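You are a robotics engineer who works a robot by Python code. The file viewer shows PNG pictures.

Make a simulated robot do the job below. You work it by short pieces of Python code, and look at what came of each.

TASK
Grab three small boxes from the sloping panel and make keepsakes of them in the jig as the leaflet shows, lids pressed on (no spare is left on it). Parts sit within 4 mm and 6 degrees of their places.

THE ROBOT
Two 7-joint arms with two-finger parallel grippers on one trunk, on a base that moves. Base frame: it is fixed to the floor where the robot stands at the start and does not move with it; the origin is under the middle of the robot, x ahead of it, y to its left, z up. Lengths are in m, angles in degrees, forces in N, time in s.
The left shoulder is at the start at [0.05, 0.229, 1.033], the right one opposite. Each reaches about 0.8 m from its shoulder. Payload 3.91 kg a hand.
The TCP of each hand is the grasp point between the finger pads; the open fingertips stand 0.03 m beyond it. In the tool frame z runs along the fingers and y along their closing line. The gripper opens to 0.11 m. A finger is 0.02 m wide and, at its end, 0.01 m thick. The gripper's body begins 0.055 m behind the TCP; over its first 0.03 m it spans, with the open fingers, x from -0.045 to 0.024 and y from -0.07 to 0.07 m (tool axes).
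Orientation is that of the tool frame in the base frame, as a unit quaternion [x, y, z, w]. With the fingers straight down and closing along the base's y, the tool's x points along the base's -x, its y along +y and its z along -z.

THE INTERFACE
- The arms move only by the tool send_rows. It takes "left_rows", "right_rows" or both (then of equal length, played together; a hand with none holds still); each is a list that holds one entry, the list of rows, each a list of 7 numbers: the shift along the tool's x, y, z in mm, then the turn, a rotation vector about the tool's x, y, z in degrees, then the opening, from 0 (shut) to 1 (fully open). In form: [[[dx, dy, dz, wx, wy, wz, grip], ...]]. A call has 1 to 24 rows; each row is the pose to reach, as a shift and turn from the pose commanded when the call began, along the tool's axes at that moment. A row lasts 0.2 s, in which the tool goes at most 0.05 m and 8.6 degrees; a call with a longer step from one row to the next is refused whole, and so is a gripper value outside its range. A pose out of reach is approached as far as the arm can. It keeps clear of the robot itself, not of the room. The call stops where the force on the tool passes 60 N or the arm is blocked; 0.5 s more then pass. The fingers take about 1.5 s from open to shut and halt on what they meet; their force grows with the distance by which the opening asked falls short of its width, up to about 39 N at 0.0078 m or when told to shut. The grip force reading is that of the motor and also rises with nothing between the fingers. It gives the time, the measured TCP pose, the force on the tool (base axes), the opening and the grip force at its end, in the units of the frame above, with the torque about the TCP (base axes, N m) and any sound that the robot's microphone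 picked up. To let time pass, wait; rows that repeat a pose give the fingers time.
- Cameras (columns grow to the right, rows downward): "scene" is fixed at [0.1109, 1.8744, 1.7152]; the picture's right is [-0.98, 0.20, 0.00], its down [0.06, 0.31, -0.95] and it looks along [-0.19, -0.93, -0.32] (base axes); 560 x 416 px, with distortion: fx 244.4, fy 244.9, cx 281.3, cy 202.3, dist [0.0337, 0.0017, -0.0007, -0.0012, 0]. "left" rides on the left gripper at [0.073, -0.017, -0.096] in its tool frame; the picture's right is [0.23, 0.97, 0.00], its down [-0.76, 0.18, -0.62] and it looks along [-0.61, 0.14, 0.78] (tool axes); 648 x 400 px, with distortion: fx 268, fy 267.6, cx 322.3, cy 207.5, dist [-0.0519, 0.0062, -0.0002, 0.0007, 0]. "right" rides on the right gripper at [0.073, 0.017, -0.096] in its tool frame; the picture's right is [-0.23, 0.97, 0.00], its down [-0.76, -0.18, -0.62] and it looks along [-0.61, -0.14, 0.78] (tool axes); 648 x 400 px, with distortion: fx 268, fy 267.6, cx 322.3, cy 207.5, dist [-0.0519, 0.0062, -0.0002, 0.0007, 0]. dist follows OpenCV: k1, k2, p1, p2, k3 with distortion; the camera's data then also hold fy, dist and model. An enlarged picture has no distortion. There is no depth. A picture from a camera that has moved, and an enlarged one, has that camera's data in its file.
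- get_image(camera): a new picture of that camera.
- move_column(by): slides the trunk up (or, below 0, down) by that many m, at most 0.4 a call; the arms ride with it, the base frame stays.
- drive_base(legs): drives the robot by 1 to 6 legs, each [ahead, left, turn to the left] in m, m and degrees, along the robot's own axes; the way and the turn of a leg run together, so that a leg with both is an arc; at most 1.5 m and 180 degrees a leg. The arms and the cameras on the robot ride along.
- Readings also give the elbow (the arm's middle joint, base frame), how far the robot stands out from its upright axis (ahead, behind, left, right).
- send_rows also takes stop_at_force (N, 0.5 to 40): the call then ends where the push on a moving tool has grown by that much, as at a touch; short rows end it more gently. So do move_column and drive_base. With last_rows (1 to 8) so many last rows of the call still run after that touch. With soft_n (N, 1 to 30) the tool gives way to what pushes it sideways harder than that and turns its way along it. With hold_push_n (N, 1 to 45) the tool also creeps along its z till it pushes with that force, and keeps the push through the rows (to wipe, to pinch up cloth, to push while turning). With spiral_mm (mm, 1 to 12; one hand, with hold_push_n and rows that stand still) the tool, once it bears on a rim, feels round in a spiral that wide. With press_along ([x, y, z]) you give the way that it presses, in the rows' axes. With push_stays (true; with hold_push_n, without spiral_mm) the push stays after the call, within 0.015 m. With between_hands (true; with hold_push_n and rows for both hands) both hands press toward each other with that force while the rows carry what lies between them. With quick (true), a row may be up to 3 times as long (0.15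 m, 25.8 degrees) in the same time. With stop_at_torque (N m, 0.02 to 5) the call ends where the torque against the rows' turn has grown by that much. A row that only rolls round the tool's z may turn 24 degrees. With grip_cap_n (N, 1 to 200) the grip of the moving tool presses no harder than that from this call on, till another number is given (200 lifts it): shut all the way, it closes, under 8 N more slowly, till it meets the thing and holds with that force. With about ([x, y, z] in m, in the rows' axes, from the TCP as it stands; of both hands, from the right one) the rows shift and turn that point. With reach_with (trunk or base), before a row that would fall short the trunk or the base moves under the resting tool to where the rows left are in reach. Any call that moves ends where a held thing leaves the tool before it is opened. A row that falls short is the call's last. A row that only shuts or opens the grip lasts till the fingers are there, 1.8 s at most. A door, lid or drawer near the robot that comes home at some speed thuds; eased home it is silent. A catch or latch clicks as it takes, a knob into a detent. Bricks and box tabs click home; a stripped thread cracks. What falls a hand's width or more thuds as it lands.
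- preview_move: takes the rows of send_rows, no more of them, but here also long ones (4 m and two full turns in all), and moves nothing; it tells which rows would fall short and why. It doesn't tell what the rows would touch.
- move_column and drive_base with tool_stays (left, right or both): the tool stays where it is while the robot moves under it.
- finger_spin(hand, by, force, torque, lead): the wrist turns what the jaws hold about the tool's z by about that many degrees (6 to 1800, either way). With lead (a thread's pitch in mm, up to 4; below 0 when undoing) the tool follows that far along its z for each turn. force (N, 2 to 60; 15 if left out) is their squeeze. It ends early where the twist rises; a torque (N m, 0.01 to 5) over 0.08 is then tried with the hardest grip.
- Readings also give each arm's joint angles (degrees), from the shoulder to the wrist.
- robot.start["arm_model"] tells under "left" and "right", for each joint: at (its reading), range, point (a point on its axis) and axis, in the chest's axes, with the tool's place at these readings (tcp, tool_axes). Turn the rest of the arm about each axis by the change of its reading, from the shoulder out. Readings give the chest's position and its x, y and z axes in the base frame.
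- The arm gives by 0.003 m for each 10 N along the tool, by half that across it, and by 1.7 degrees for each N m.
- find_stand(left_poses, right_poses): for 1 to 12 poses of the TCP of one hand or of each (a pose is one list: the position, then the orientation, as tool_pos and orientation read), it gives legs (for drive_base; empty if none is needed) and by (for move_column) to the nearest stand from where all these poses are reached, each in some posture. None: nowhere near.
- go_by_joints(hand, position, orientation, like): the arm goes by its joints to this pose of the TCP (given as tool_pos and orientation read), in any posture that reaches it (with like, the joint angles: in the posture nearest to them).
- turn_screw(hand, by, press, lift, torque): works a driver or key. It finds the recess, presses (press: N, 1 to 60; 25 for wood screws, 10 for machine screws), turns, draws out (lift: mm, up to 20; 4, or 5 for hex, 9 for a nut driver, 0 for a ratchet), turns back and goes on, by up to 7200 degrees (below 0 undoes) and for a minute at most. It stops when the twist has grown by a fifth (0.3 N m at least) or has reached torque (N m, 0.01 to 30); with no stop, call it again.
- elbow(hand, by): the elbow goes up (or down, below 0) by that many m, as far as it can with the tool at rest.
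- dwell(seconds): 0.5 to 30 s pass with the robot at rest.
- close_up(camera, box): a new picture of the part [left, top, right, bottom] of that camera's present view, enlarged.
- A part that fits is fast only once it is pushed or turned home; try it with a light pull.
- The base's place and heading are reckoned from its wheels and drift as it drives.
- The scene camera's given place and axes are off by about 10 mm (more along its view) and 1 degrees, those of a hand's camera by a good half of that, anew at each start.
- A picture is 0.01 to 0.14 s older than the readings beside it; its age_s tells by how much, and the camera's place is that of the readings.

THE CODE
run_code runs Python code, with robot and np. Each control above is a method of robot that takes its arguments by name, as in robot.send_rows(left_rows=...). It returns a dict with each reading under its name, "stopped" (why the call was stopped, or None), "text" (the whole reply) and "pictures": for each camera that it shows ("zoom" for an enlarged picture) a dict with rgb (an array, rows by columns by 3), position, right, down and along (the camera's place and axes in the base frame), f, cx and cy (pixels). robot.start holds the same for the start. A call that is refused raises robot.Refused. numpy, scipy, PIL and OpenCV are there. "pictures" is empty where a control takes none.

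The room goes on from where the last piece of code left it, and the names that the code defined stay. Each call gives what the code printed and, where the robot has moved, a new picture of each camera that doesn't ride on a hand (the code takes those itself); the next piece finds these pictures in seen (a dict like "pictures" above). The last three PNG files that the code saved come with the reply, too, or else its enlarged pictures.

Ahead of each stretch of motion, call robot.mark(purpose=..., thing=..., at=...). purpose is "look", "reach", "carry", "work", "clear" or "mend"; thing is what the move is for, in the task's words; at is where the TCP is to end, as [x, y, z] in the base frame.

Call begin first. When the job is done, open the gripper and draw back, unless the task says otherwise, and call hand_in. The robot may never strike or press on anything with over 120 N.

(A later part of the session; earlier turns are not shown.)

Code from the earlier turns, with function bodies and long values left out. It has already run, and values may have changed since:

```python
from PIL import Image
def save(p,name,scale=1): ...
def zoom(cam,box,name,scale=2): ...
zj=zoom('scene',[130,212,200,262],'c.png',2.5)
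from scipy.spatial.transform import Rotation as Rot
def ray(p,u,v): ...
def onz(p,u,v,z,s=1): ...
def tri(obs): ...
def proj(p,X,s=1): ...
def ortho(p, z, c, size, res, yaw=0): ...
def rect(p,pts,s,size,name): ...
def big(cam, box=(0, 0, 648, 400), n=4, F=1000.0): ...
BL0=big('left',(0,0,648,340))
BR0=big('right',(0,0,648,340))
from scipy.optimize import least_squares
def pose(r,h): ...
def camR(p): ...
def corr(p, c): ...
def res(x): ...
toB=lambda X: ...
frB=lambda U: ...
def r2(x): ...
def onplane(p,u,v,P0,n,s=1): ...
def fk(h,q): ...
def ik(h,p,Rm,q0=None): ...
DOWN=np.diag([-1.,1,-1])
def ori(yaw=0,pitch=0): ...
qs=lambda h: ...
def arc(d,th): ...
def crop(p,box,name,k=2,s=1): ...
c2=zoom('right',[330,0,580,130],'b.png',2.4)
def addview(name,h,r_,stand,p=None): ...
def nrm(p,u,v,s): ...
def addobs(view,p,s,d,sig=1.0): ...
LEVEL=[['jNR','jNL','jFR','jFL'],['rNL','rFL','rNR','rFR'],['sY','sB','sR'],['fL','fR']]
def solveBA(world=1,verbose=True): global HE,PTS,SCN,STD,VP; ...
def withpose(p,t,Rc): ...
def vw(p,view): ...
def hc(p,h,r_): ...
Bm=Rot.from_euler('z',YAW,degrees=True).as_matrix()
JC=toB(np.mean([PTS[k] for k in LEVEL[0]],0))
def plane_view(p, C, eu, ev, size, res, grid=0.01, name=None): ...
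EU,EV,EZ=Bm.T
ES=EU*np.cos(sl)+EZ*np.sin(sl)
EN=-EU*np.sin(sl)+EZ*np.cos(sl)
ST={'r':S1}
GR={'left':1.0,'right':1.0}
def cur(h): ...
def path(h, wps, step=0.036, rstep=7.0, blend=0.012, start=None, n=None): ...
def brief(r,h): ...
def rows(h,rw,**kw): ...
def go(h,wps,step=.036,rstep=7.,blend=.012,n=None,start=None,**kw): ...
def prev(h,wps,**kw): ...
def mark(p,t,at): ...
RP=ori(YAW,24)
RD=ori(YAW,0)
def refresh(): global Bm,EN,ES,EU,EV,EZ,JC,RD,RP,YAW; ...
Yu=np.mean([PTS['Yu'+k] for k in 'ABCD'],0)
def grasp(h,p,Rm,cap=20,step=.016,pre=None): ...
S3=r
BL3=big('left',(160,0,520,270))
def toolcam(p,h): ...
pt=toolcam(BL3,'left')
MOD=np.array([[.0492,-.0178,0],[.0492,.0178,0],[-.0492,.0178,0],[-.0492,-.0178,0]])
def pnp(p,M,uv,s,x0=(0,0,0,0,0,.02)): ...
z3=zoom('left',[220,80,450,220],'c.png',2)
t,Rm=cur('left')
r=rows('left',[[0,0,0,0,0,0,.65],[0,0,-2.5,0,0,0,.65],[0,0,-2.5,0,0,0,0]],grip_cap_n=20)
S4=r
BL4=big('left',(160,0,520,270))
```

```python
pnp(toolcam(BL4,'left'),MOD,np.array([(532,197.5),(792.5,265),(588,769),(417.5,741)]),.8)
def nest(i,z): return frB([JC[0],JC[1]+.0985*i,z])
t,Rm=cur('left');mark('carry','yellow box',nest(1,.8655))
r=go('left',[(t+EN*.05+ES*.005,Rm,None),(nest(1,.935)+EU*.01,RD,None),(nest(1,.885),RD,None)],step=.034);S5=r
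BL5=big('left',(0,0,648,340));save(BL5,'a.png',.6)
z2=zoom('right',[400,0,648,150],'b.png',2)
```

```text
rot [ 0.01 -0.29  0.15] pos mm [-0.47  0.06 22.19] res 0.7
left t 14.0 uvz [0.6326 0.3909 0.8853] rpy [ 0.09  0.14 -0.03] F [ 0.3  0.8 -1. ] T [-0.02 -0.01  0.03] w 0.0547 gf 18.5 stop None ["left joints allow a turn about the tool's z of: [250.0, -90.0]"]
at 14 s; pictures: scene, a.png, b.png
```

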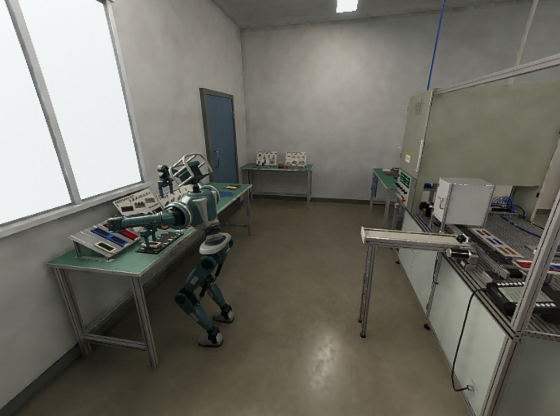

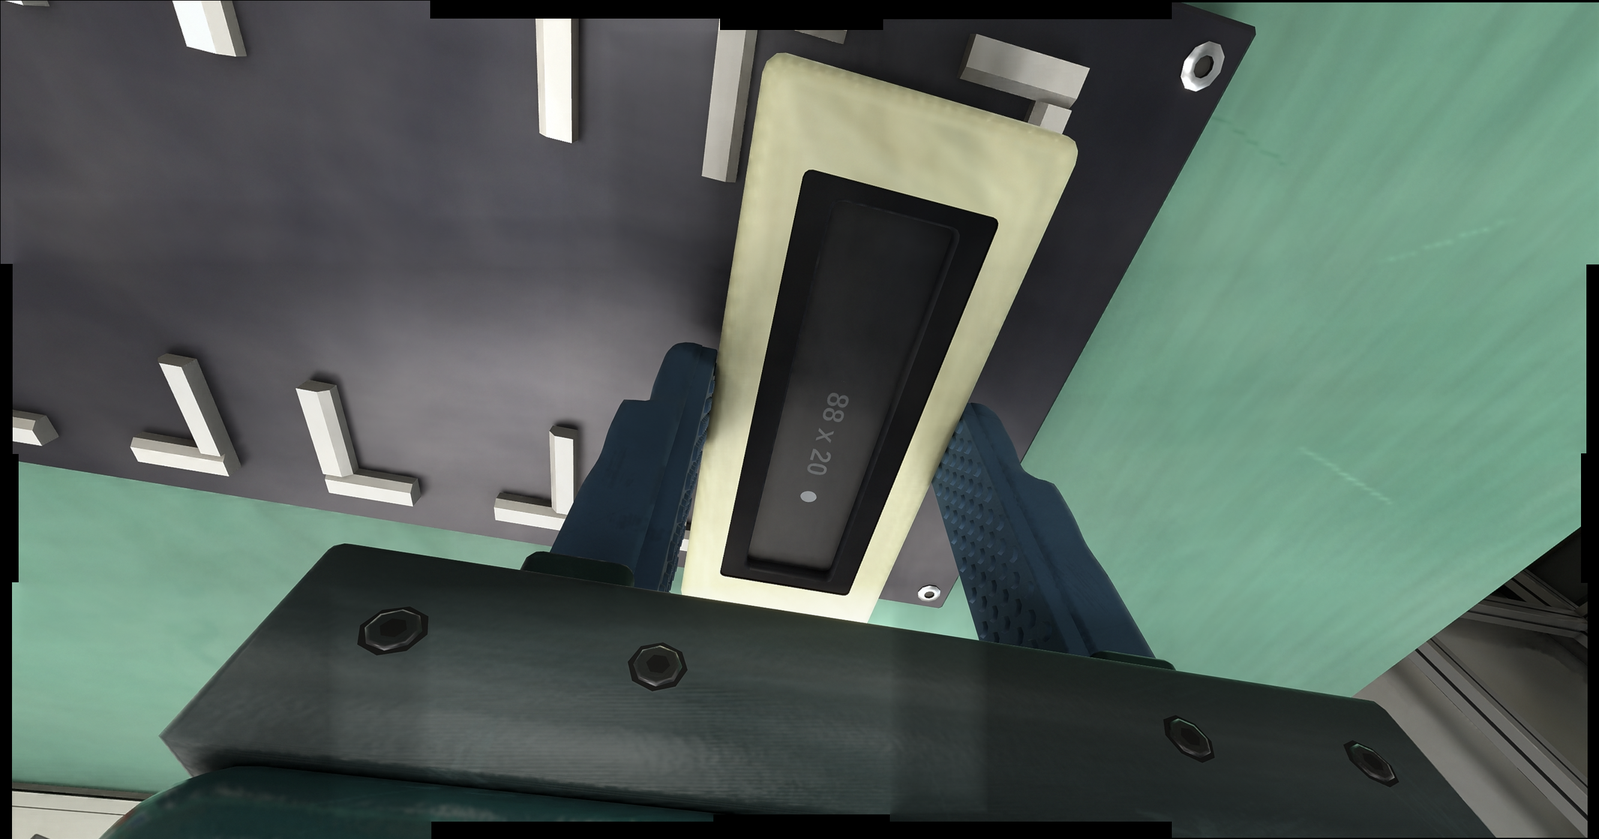

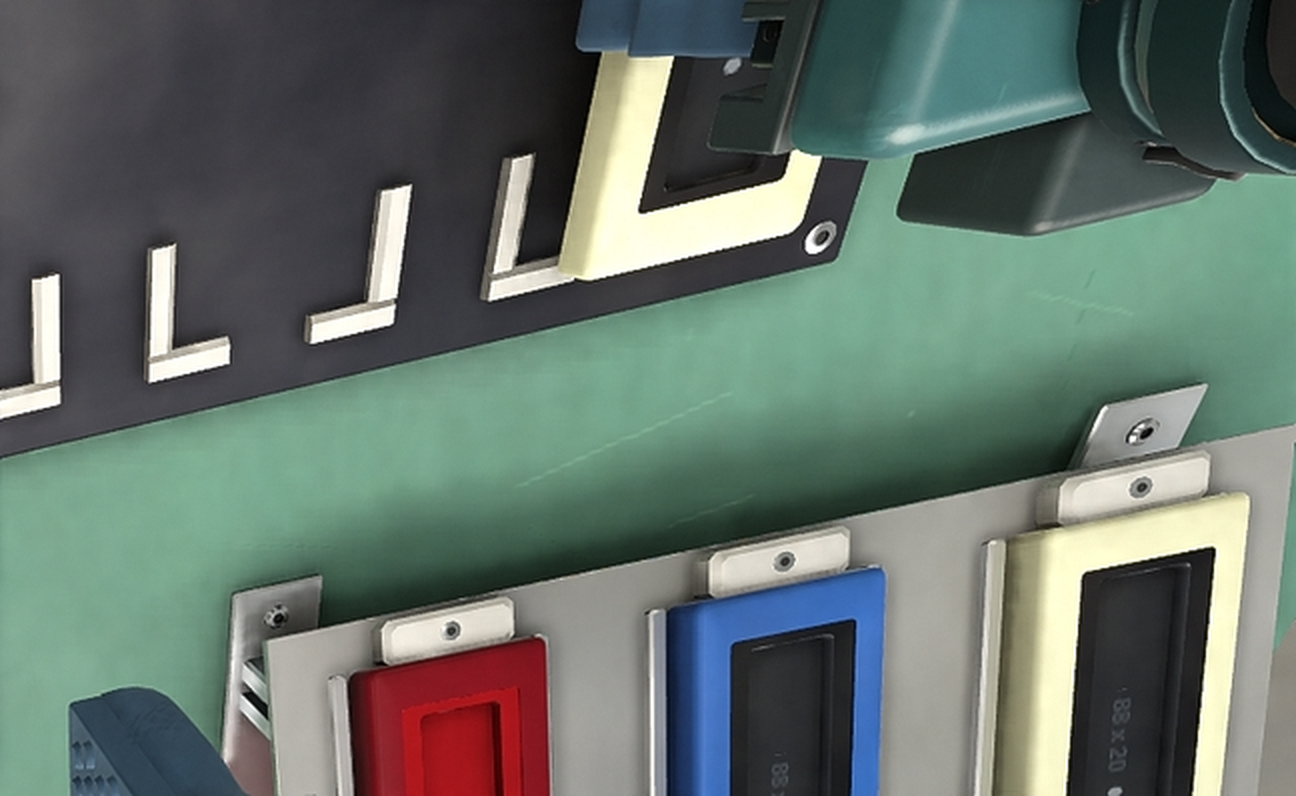

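```python
addview('L5','left',S5,1,BL5)
d={'jNL':(1204,66),'jFL':(929,593.5)}
pp=hc(BL5,'left',S5)
for k in d: print(k,proj(pp,PTS[k],.6)[0]-d[k])
d.update({'b1':(229,476),'b2':(327,493),'b3':(413,506),'b4':(495,520),'b5':(132,461)})
addobs('L5',BL5,.6,d,1.0)
addobs('R1',c2,2.4,{'b1':(482,507),'b2':(593,481),'b3':(693,456),'b4':(792,433),'b5':(386,530)},1.4)
LEVEL.append(['b1','b2','b3','b4','b5'])
solveBA();refresh()
for k in LEVEL[0]+LEVEL[-1]:print(k,toB(PTS[k])-JC)
xb=pnp(toolcam(BL5,'left'),MOD,np.array([(805.5,168),(1000.5,218.5),(847,596.5),(719.5,575.5)]),.6)
def held(view,h,x):
    T,Rc=VP[view] if isinstance(view,str) else (view['position'],camR(view));Rm=Rc@HE[h][1].T;t=T-Rm@HE[h][0]
    Ro=Rm@Rot.from_rotvec(x[:3]).as_matrix();po=t+Rm@x[3:]
    print('held at',toB(po),'rpy',Rot.from_matrix(Bm.T@Ro@DOWN).as_euler('xyz',degrees=True).round(2));return po,Ro
po,Ro=held('L5','left',xb);print(toB(nest(1,0)))
_=plane_view(vw(BL5,'L5'),nest(1,PTS['b1'][2])-EV*.04,EU,EV,(.24,.18),.0002,name='a.png')
```

```text
jNL [4.3553 4.0476]
jFL [ 1.3878 -1.2145]
cost 33.6 n 129 worst [('S', 'BuB', np.float64(1.6)), ('L1', 'BuB', np.float64(1.3)), ('L1', 'pNR', np.float64(1.2)), ('S', 'fR', np.float64(1.1))]
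[[-0.0021 -0.009   0.008  -0.0029  0.0037 -0.0039]
 [-0.0004 -0.0017  0.0042 -0.0073 -0.0059  0.003 ]
 [-0.0036  0.0002  0.0049  0.0007  0.0048 -0.0037]] 
sd [0.0019 0.0017 0.0015 0.0004 0.0004 0.0007 0.0023 0.002  0.0017 0.0006
 0.0006 0.0008] 
stands [-0.0048  0.0036 -0.0062]
yaw -23.137234365465986 jig [0.6309 0.2912 0.829 ]
jNR [-0.0773 -0.1573 -0.0001]
jNL [-0.0773  0.1577  0.0001]
jFR [ 0.0773 -0.1578 -0.    ]
jFL [0.0773 0.1575 0.0001]
b1 [ 0.0718 -0.0629  0.0045]
b2 [ 0.0718 -0.0361  0.0048]
b3 [ 0.0716 -0.0121  0.0047]
b4 [0.0719 0.0116 0.0046]
b5 [ 0.0715 -0.0873  0.005 ]
rot [ 0.06 -0.32  0.18] pos mm [-0.48  0.21 22.36] res 0.6
held at [0.6331 0.3911 0.8629] rpy [-0.03 -0.18 -0.23]
[0.6309 0.3897 0.    ]
at 14 s; pictures: a.png
```

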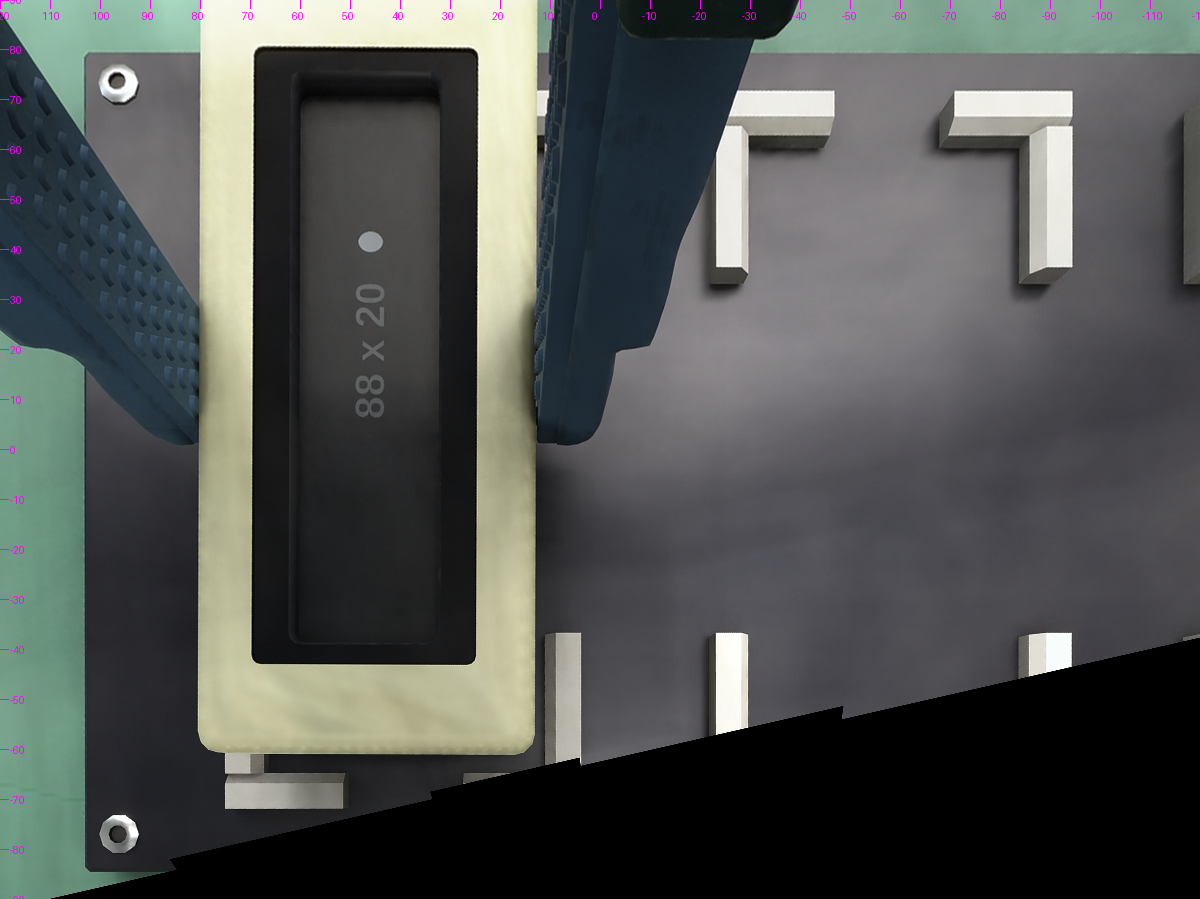

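```python
def nest(i,z): return frB([JC[0]+.0001,JC[1]-.0002+.0982*i,z])
def fix(h,po,Ro,pt_,Rt):
    # tool pose that brings the held thing from (po,Ro) to (pt_,Rt)
    t,Rm=cur(h);dR=Rt@Ro.T;return pt_+dR@(t-po),dR@Rm
tp,tR=fix('left',po,Ro,nest(1,.8425),RD)
mark('carry','yellow box',tp)
r=go('left',[(tp+EZ*.011,tR,None),(tp,tR,None)],step=.005,blend=.002,stop_at_force=5);S6=r
BL6=big('left',(160,0,560,270));save(BL6,'a.png',.8)
z1=zoom('scene',[130,232,170,262],'b.png',2)
```

```text
left t 15.9 uvz [0.6299 0.3892 0.8663] rpy [ 0.09  0.14 -0.04] F [-0.6 -0.2  0.6] T [-0.04 -0.02  0.03] w 0.0547 gf 18.3 stop stopped in row 6 (left hand): the force on the tool changed by as much as was asked; the commanded pose now lies on the row's line, as far along as the tool got ["left joints allow a turn about the tool's z of: [250.0, -90.0]", "stopped in row 6 (left hand): the force on the tool changed by as much as was asked; the commanded pose now lies on the row's line, as far along as the tool got"]
at 16 s; pictures: scene, a.png, b.png
```

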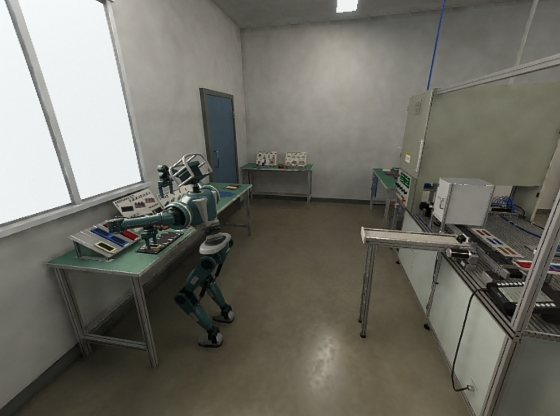

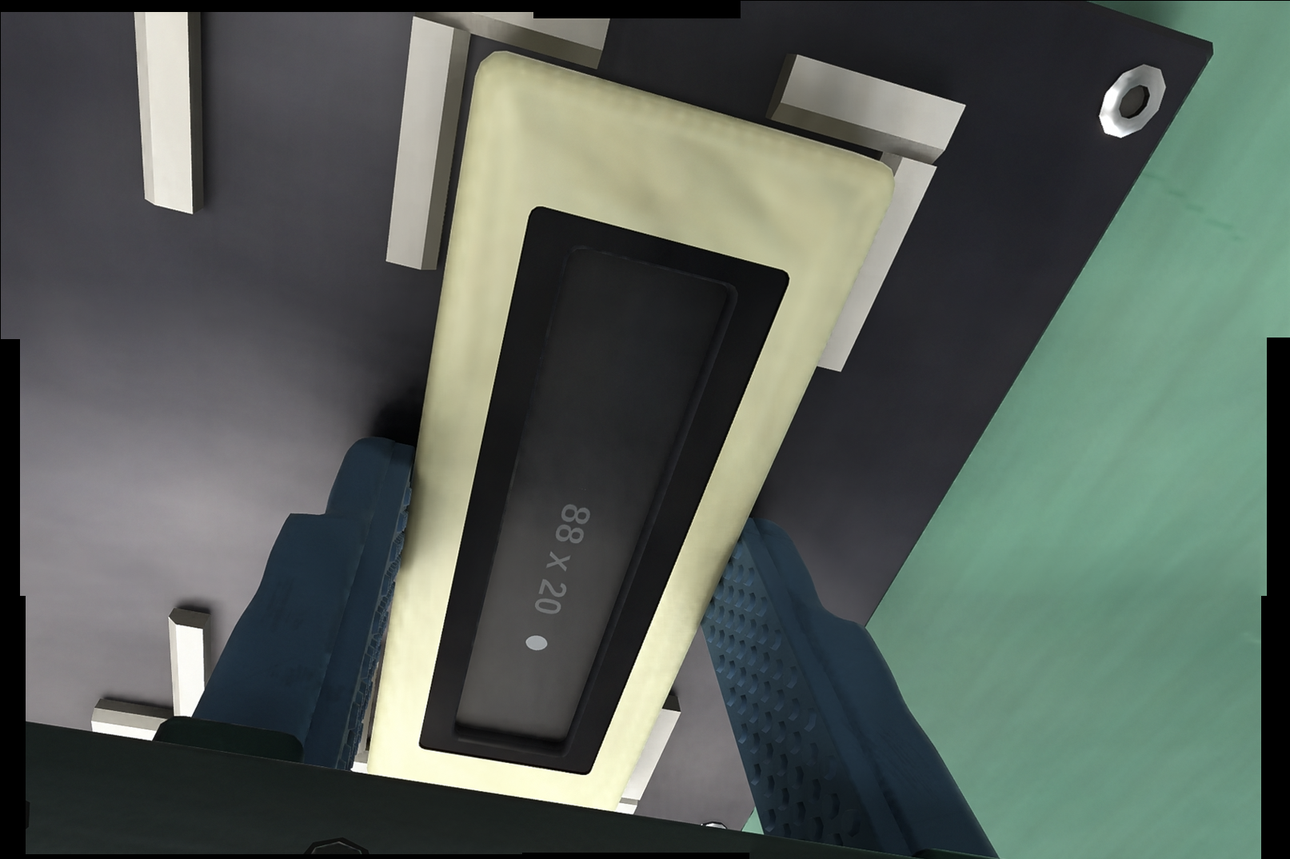

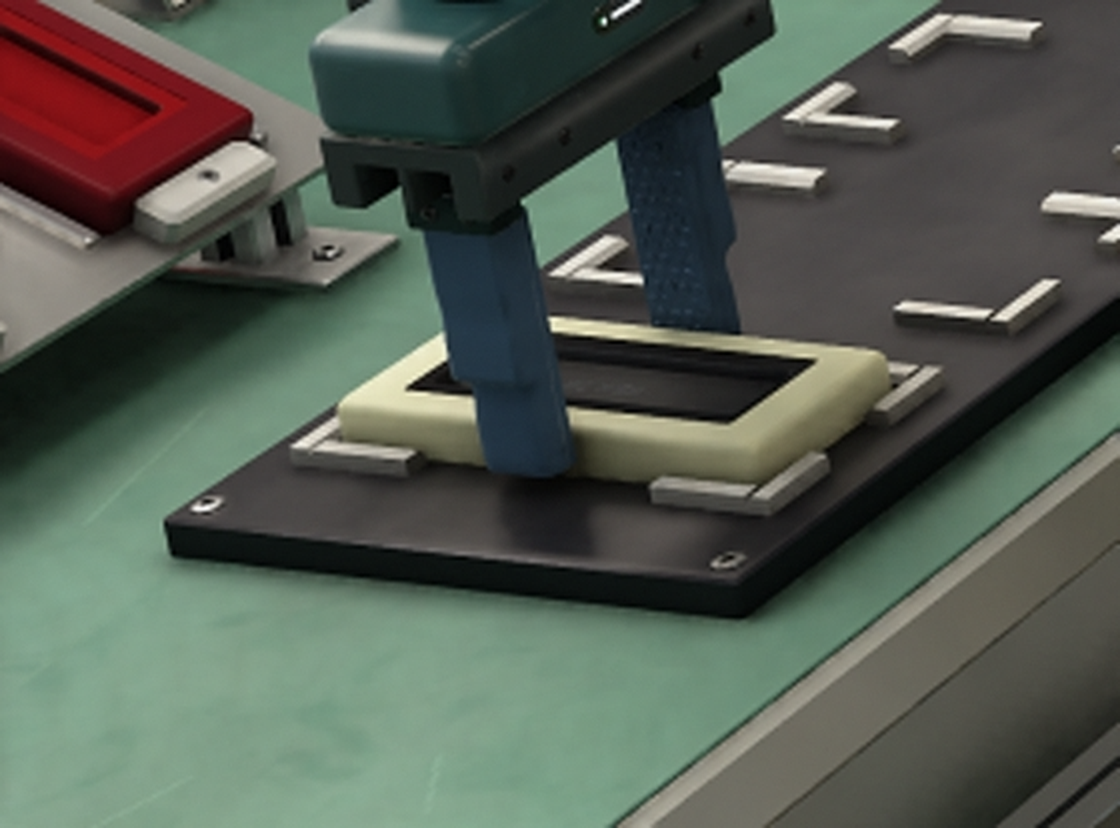

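```python
t4,R4=pose(S4,'left');tg=t4+ES*.0005
def release_to(h,g,wps,**kw):
    GR[h]=g;rw=path(h,wps,**kw);return rows(h,[[0,0,0,0,0,0,g]]+rw)
t,Rm=cur('left');gB=tg-EV*.0982
mark('clear','yellow box',t);rows('left',[[0,0,0,0,0,0,.66]])
mark('reach','blue box',gB)
r=go('left',[(t+EZ*.055,RD,None),(gB+EN*.055,RP,None),(gB,RP,None)],step=.034);S7=r
BL7=big('left',(160,0,520,270));save(BL7,'a.png',.8)
```

```text
left t 16.4 uvz [0.6289 0.3896 0.8664] rpy [ 0.09  0.14 -0.04] F [ 0.  -0.1 -0.4] T [-0.01  0.01  0.  ] w 0.0725 gf 0.0 stop None ["left joints allow a turn about the tool's z of: [250.0, -90.0]"]
left t 19.8 uvz [0.9592 0.4417 0.9695] rpy [ -0.18 -23.96   0.05] F [ 0.1 -0.4 -0.3] T [0.05 0.02 0.03] w 0.0725 gf 0.0 stop None ["left joints allow a turn about the tool's z of: [200.0, -130.0]"]
at 20 s; pictures: scene, a.png
```

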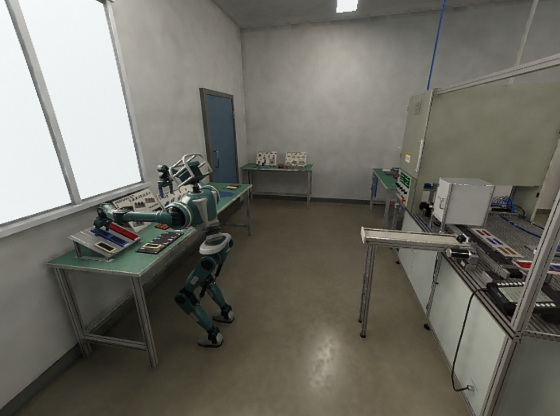

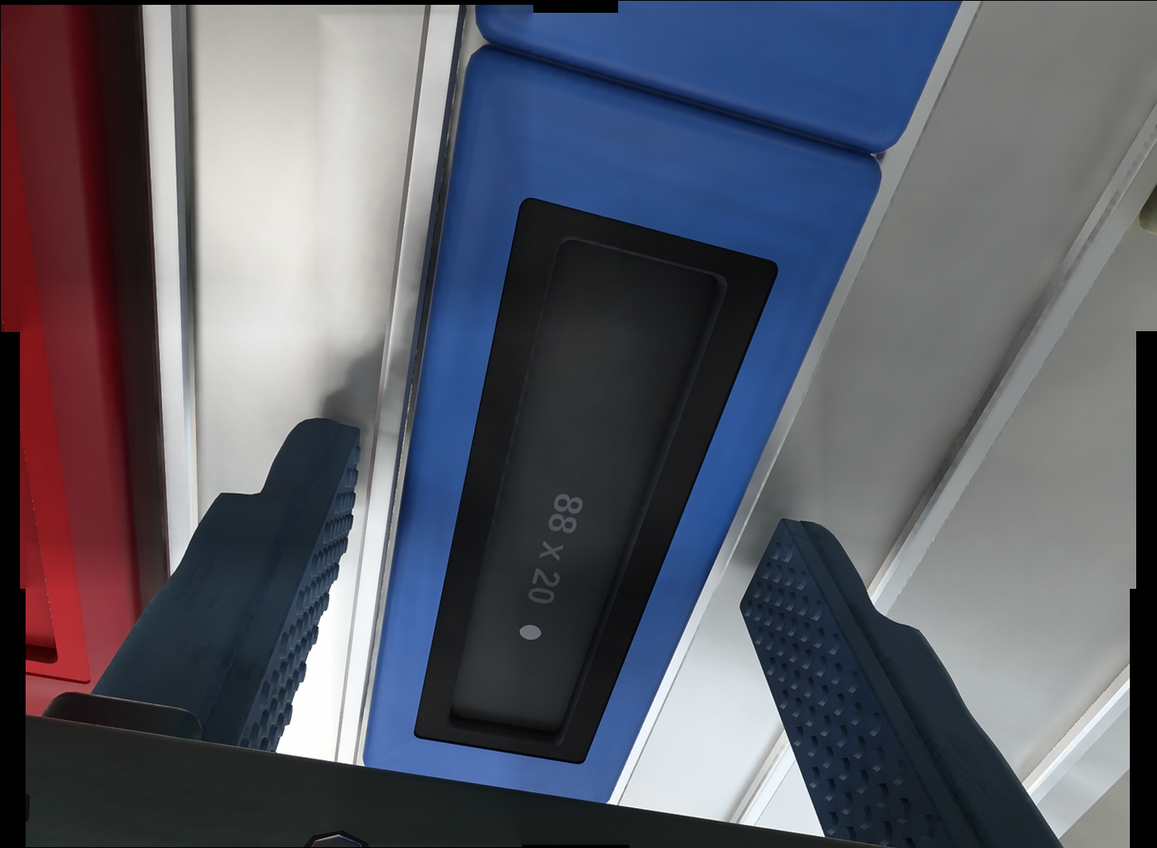

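```python
pnp(toolcam(BL7,'left'),MOD,np.array([(522.5,196),(781.5,262.5),(582.5,765),(413,737.5)]),.8)
r=rows('left',[[0,-.8,0,0,0,0,0]],grip_cap_n=20)
if r['left_grip_width']>.057: r=rows('left',[[0,0,0,0,0,0,0]])
assert .052<r['left_grip_width']<.057
t,Rm=cur('left');mark('carry','blue box',nest(0,.866))
r=go('left',[(t+EN*.05+ES*.005,Rm,None),(nest(0,.935)+EU*.01,RD,None),(nest(0,.885)-EU*.001,RD,None)],step=.034);S8=r
BL8=big('left',(0,0,648,340));save(BL8,'a.png',.6)
_=plane_view(hc(BL8,'left',S8),nest(0,PTS['b1'][2]),EU,EV,(.3,.18),.0002,name='b.png')
```

```text
rot [ 0.17 -0.25  0.08] pos mm [-0.71 -1.   23.3 ] res 0.7
left t 21.2 uvz [0.9591 0.4419 0.9696] rpy [ -0.18 -23.96   0.05] F [-1.1  0.4 -0.5] T [-0.02  0.03  0.01] w 0.0542 gf 18.1 stop None ["left joints allow a turn about the tool's z of: [200.0, -130.0]"]
left t 24.6 uvz [0.6304 0.2895 0.8859] rpy [ 0.36 -0.04  0.29] F [ 0.3  0.2 -0.5] T [ 0.01 -0.01  0.01] w 0.0542 gf 18.3 stop None ["left joints allow a turn about the tool's z of: [260.0, -80.0]"]
at 25 s; pictures: scene, a.png, b.png
```

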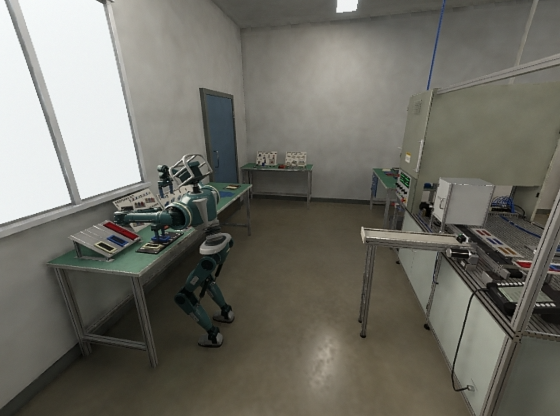

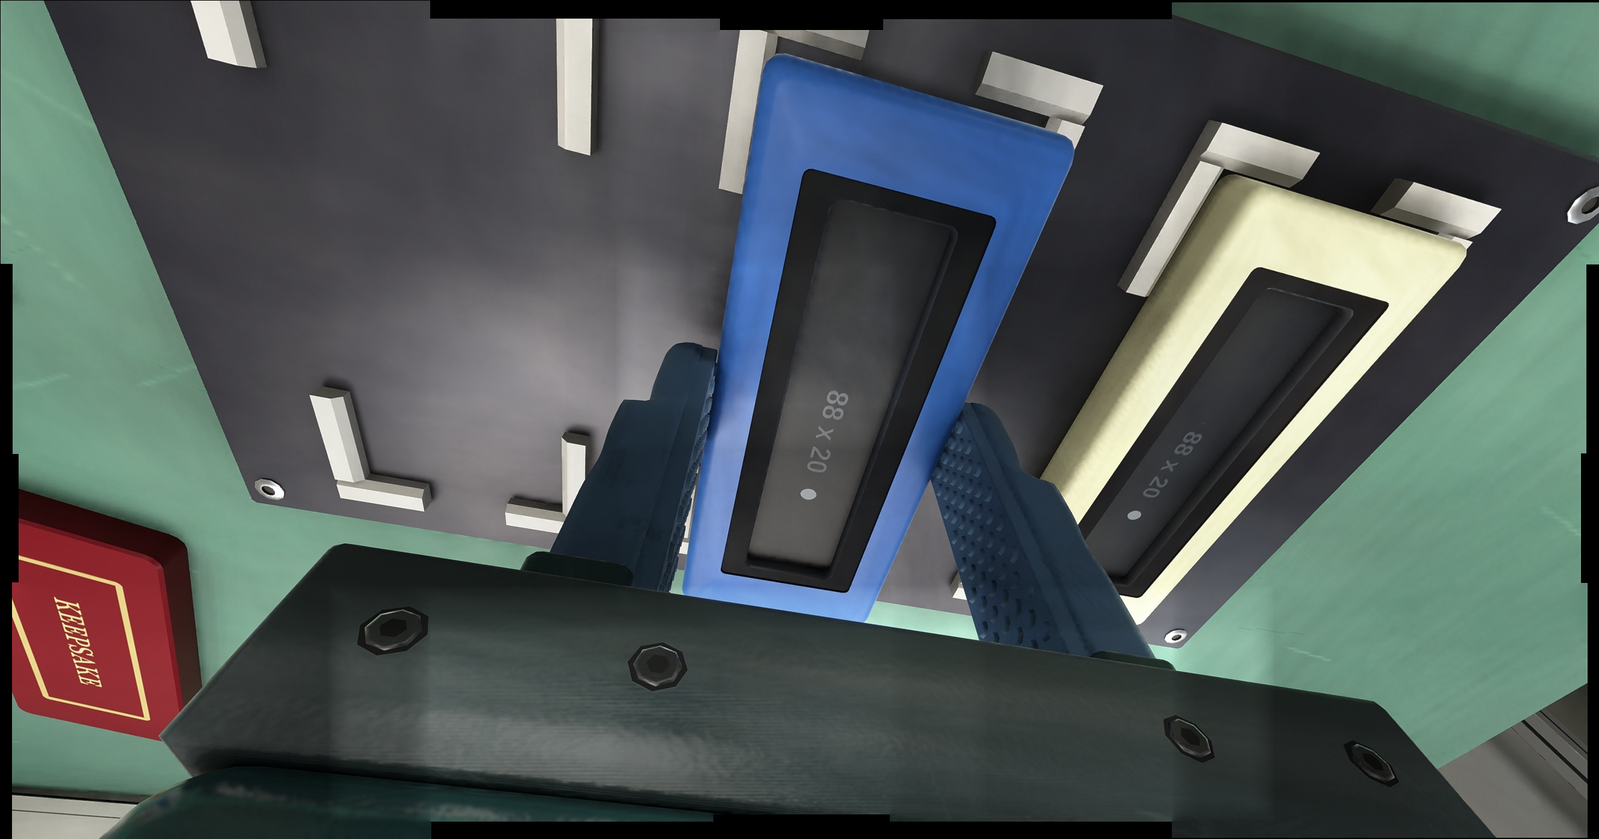

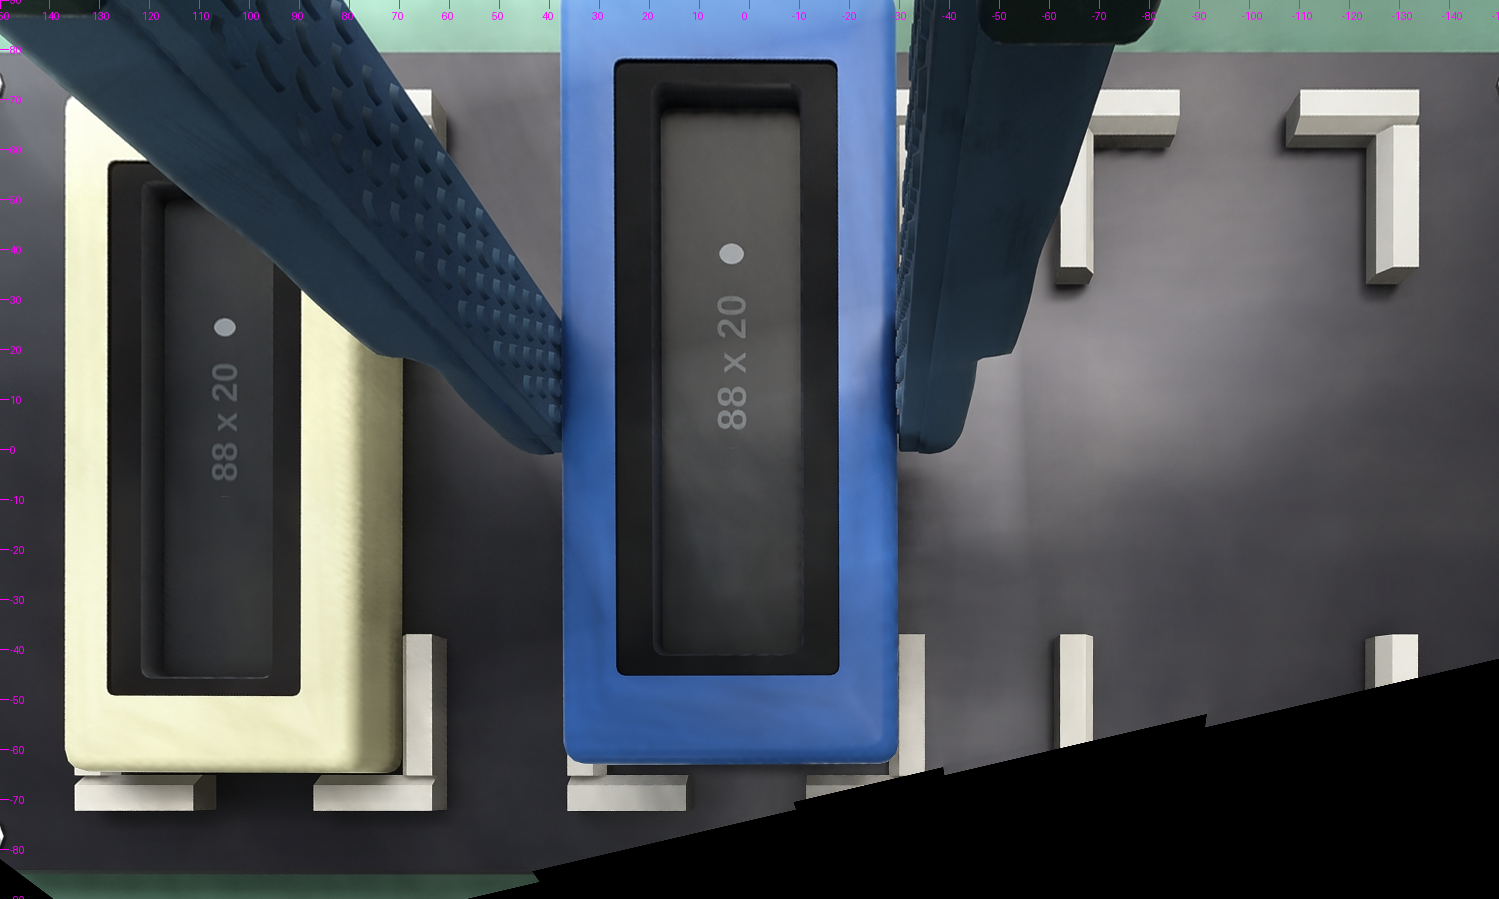

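```python
xb=pnp(toolcam(BL8,'left'),MOD,np.array([(805.5,167),(998,217),(846.5,593.5),(720.5,572.5)]),.6)
po,Ro=held(hc(BL8,'left',S8),'left',xb)
tp,tR=fix('left',po,Ro,nest(0,.8425)+EV*.0008,RD)
addview('L8','left',S8,1,BL8);addobs('L8',BL8,.6,{'jFR':(268,489),'jFL':(1176,636.5),'b5':(506,525),'lidB':(119,586),'lidC':(147,718),'lidD':(45,695)},1.0)
mark('carry','blue box',tp)
r=go('left',[(tp+EZ*.011,tR,None),(tp,tR,None)],step=.005,blend=.002,stop_at_force=5);S9=r
BL9=big('left',(160,0,560,270));save(BL9,'a.png',.7)
z1=zoom('scene',[134,228,178,260],'b.png',2)
```

```text
rot [-0.02 -0.59  0.18] pos mm [-0.6   0.27 23.88] res 0.7
held at [0.6311 0.2899 0.862 ] rpy [ 0.32 -0.65  0.08]
left t 26.5 uvz [0.6301 0.2908 0.8672] rpy [-0.16  0.79  0.29] F [-1.1 -0.3  0.7] T [0.02 0.01 0.01] w 0.0542 gf 18.1 stop stopped in row 6 (left hand): the force on the tool changed by as much as was asked; the commanded pose now lies on the row's line, as far along as the tool got ["left joints allow a turn about the tool's z of: [260.0, -80.0]", "stopped in row 6 (left hand): the force on the tool changed by as much as was asked; the commanded pose now lies on the row's line, as far along as the tool got"]
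at 26 s; pictures: scene, a.png, b.png
```

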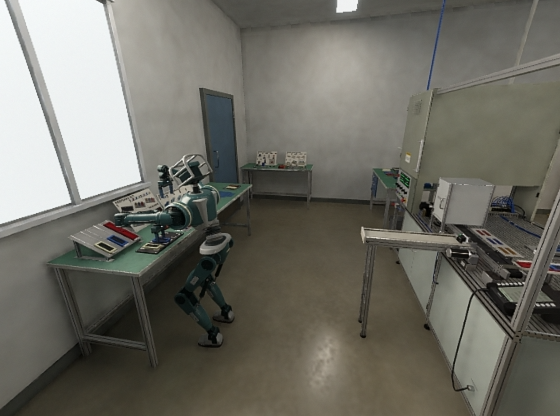

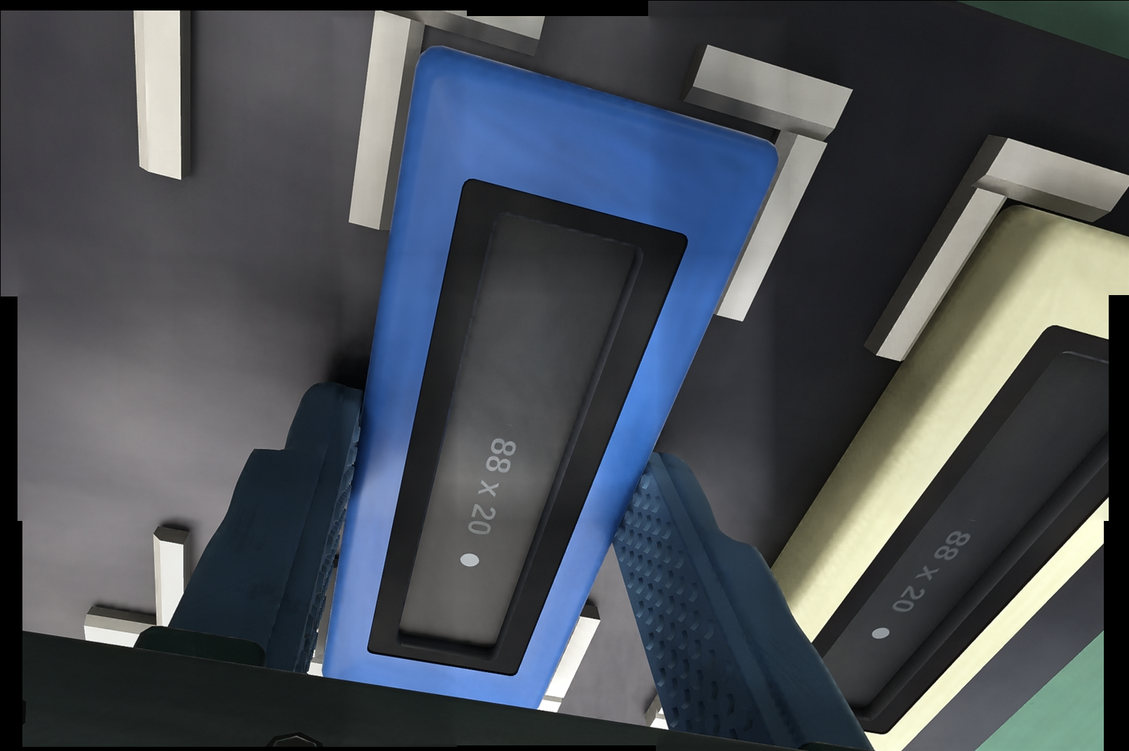

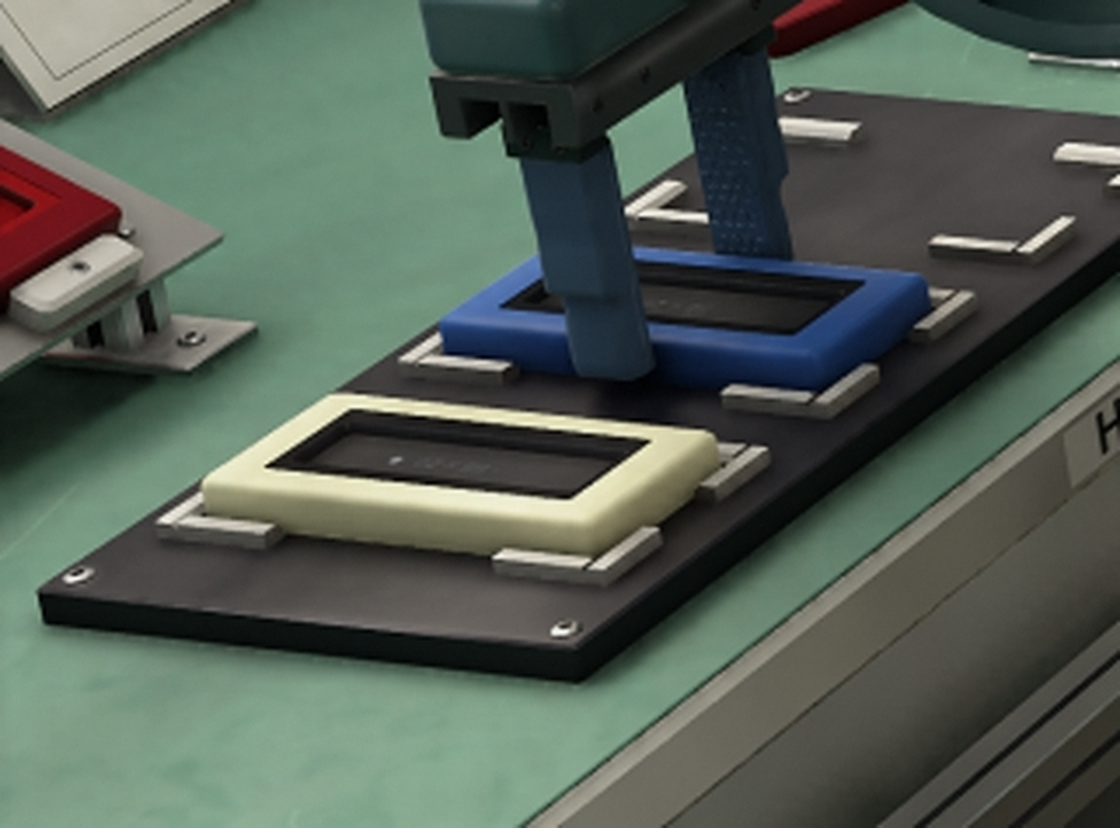

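```python
solveBA();refresh()
RC=toB(np.mean([PTS[k] for k in LEVEL[1]],0));print('rack',RC)
c5=zoom('right',[185,0,320,95],'x.png',2)
ims=[]
for p in(vw(BR0,'R0'),hc(c5,'right',ST['r']),vw(BL0,'L0'),vw(zj,'S')):
    ims.append(np.array(plane_view(p,frB([RC[0],RC[1],.829]),EU,EV,(.16,.12),.0002)))
Image.fromarray(np.vstack([np.hstack(ims[:2]),np.hstack(ims[2:])])).save('a.png')
_=crop(BL0,(0,170,140,390),'b.png',3,.6)
```

```text
cost 42.6 n 135 worst [('L8', 'b5', np.float64(1.7)), ('S', 'BuB', np.float64(1.5)), ('L8', 'lidC', np.float64(1.4)), ('L1', 'BuB', np.float64(1.4))]
[[-0.0021 -0.009   0.0073 -0.003  -0.0001 -0.0039]
 [ 0.0014 -0.0011  0.0044 -0.0074 -0.0061  0.0026]
 [-0.0023  0.0007  0.0051  0.0006  0.0048 -0.0039]] 
sd [0.0017 0.0016 0.0014 0.0004 0.0004 0.0007 0.0021 0.002  0.0017 0.0006
 0.0006 0.0007] 
stands [-0.0038  0.0041 -0.0069]
yaw -23.149430058561933 jig [0.6305 0.2915 0.83  ]
rack [0.6053 0.0007 0.8216]
at 26 s; pictures: x.png, a.png, b.png
```

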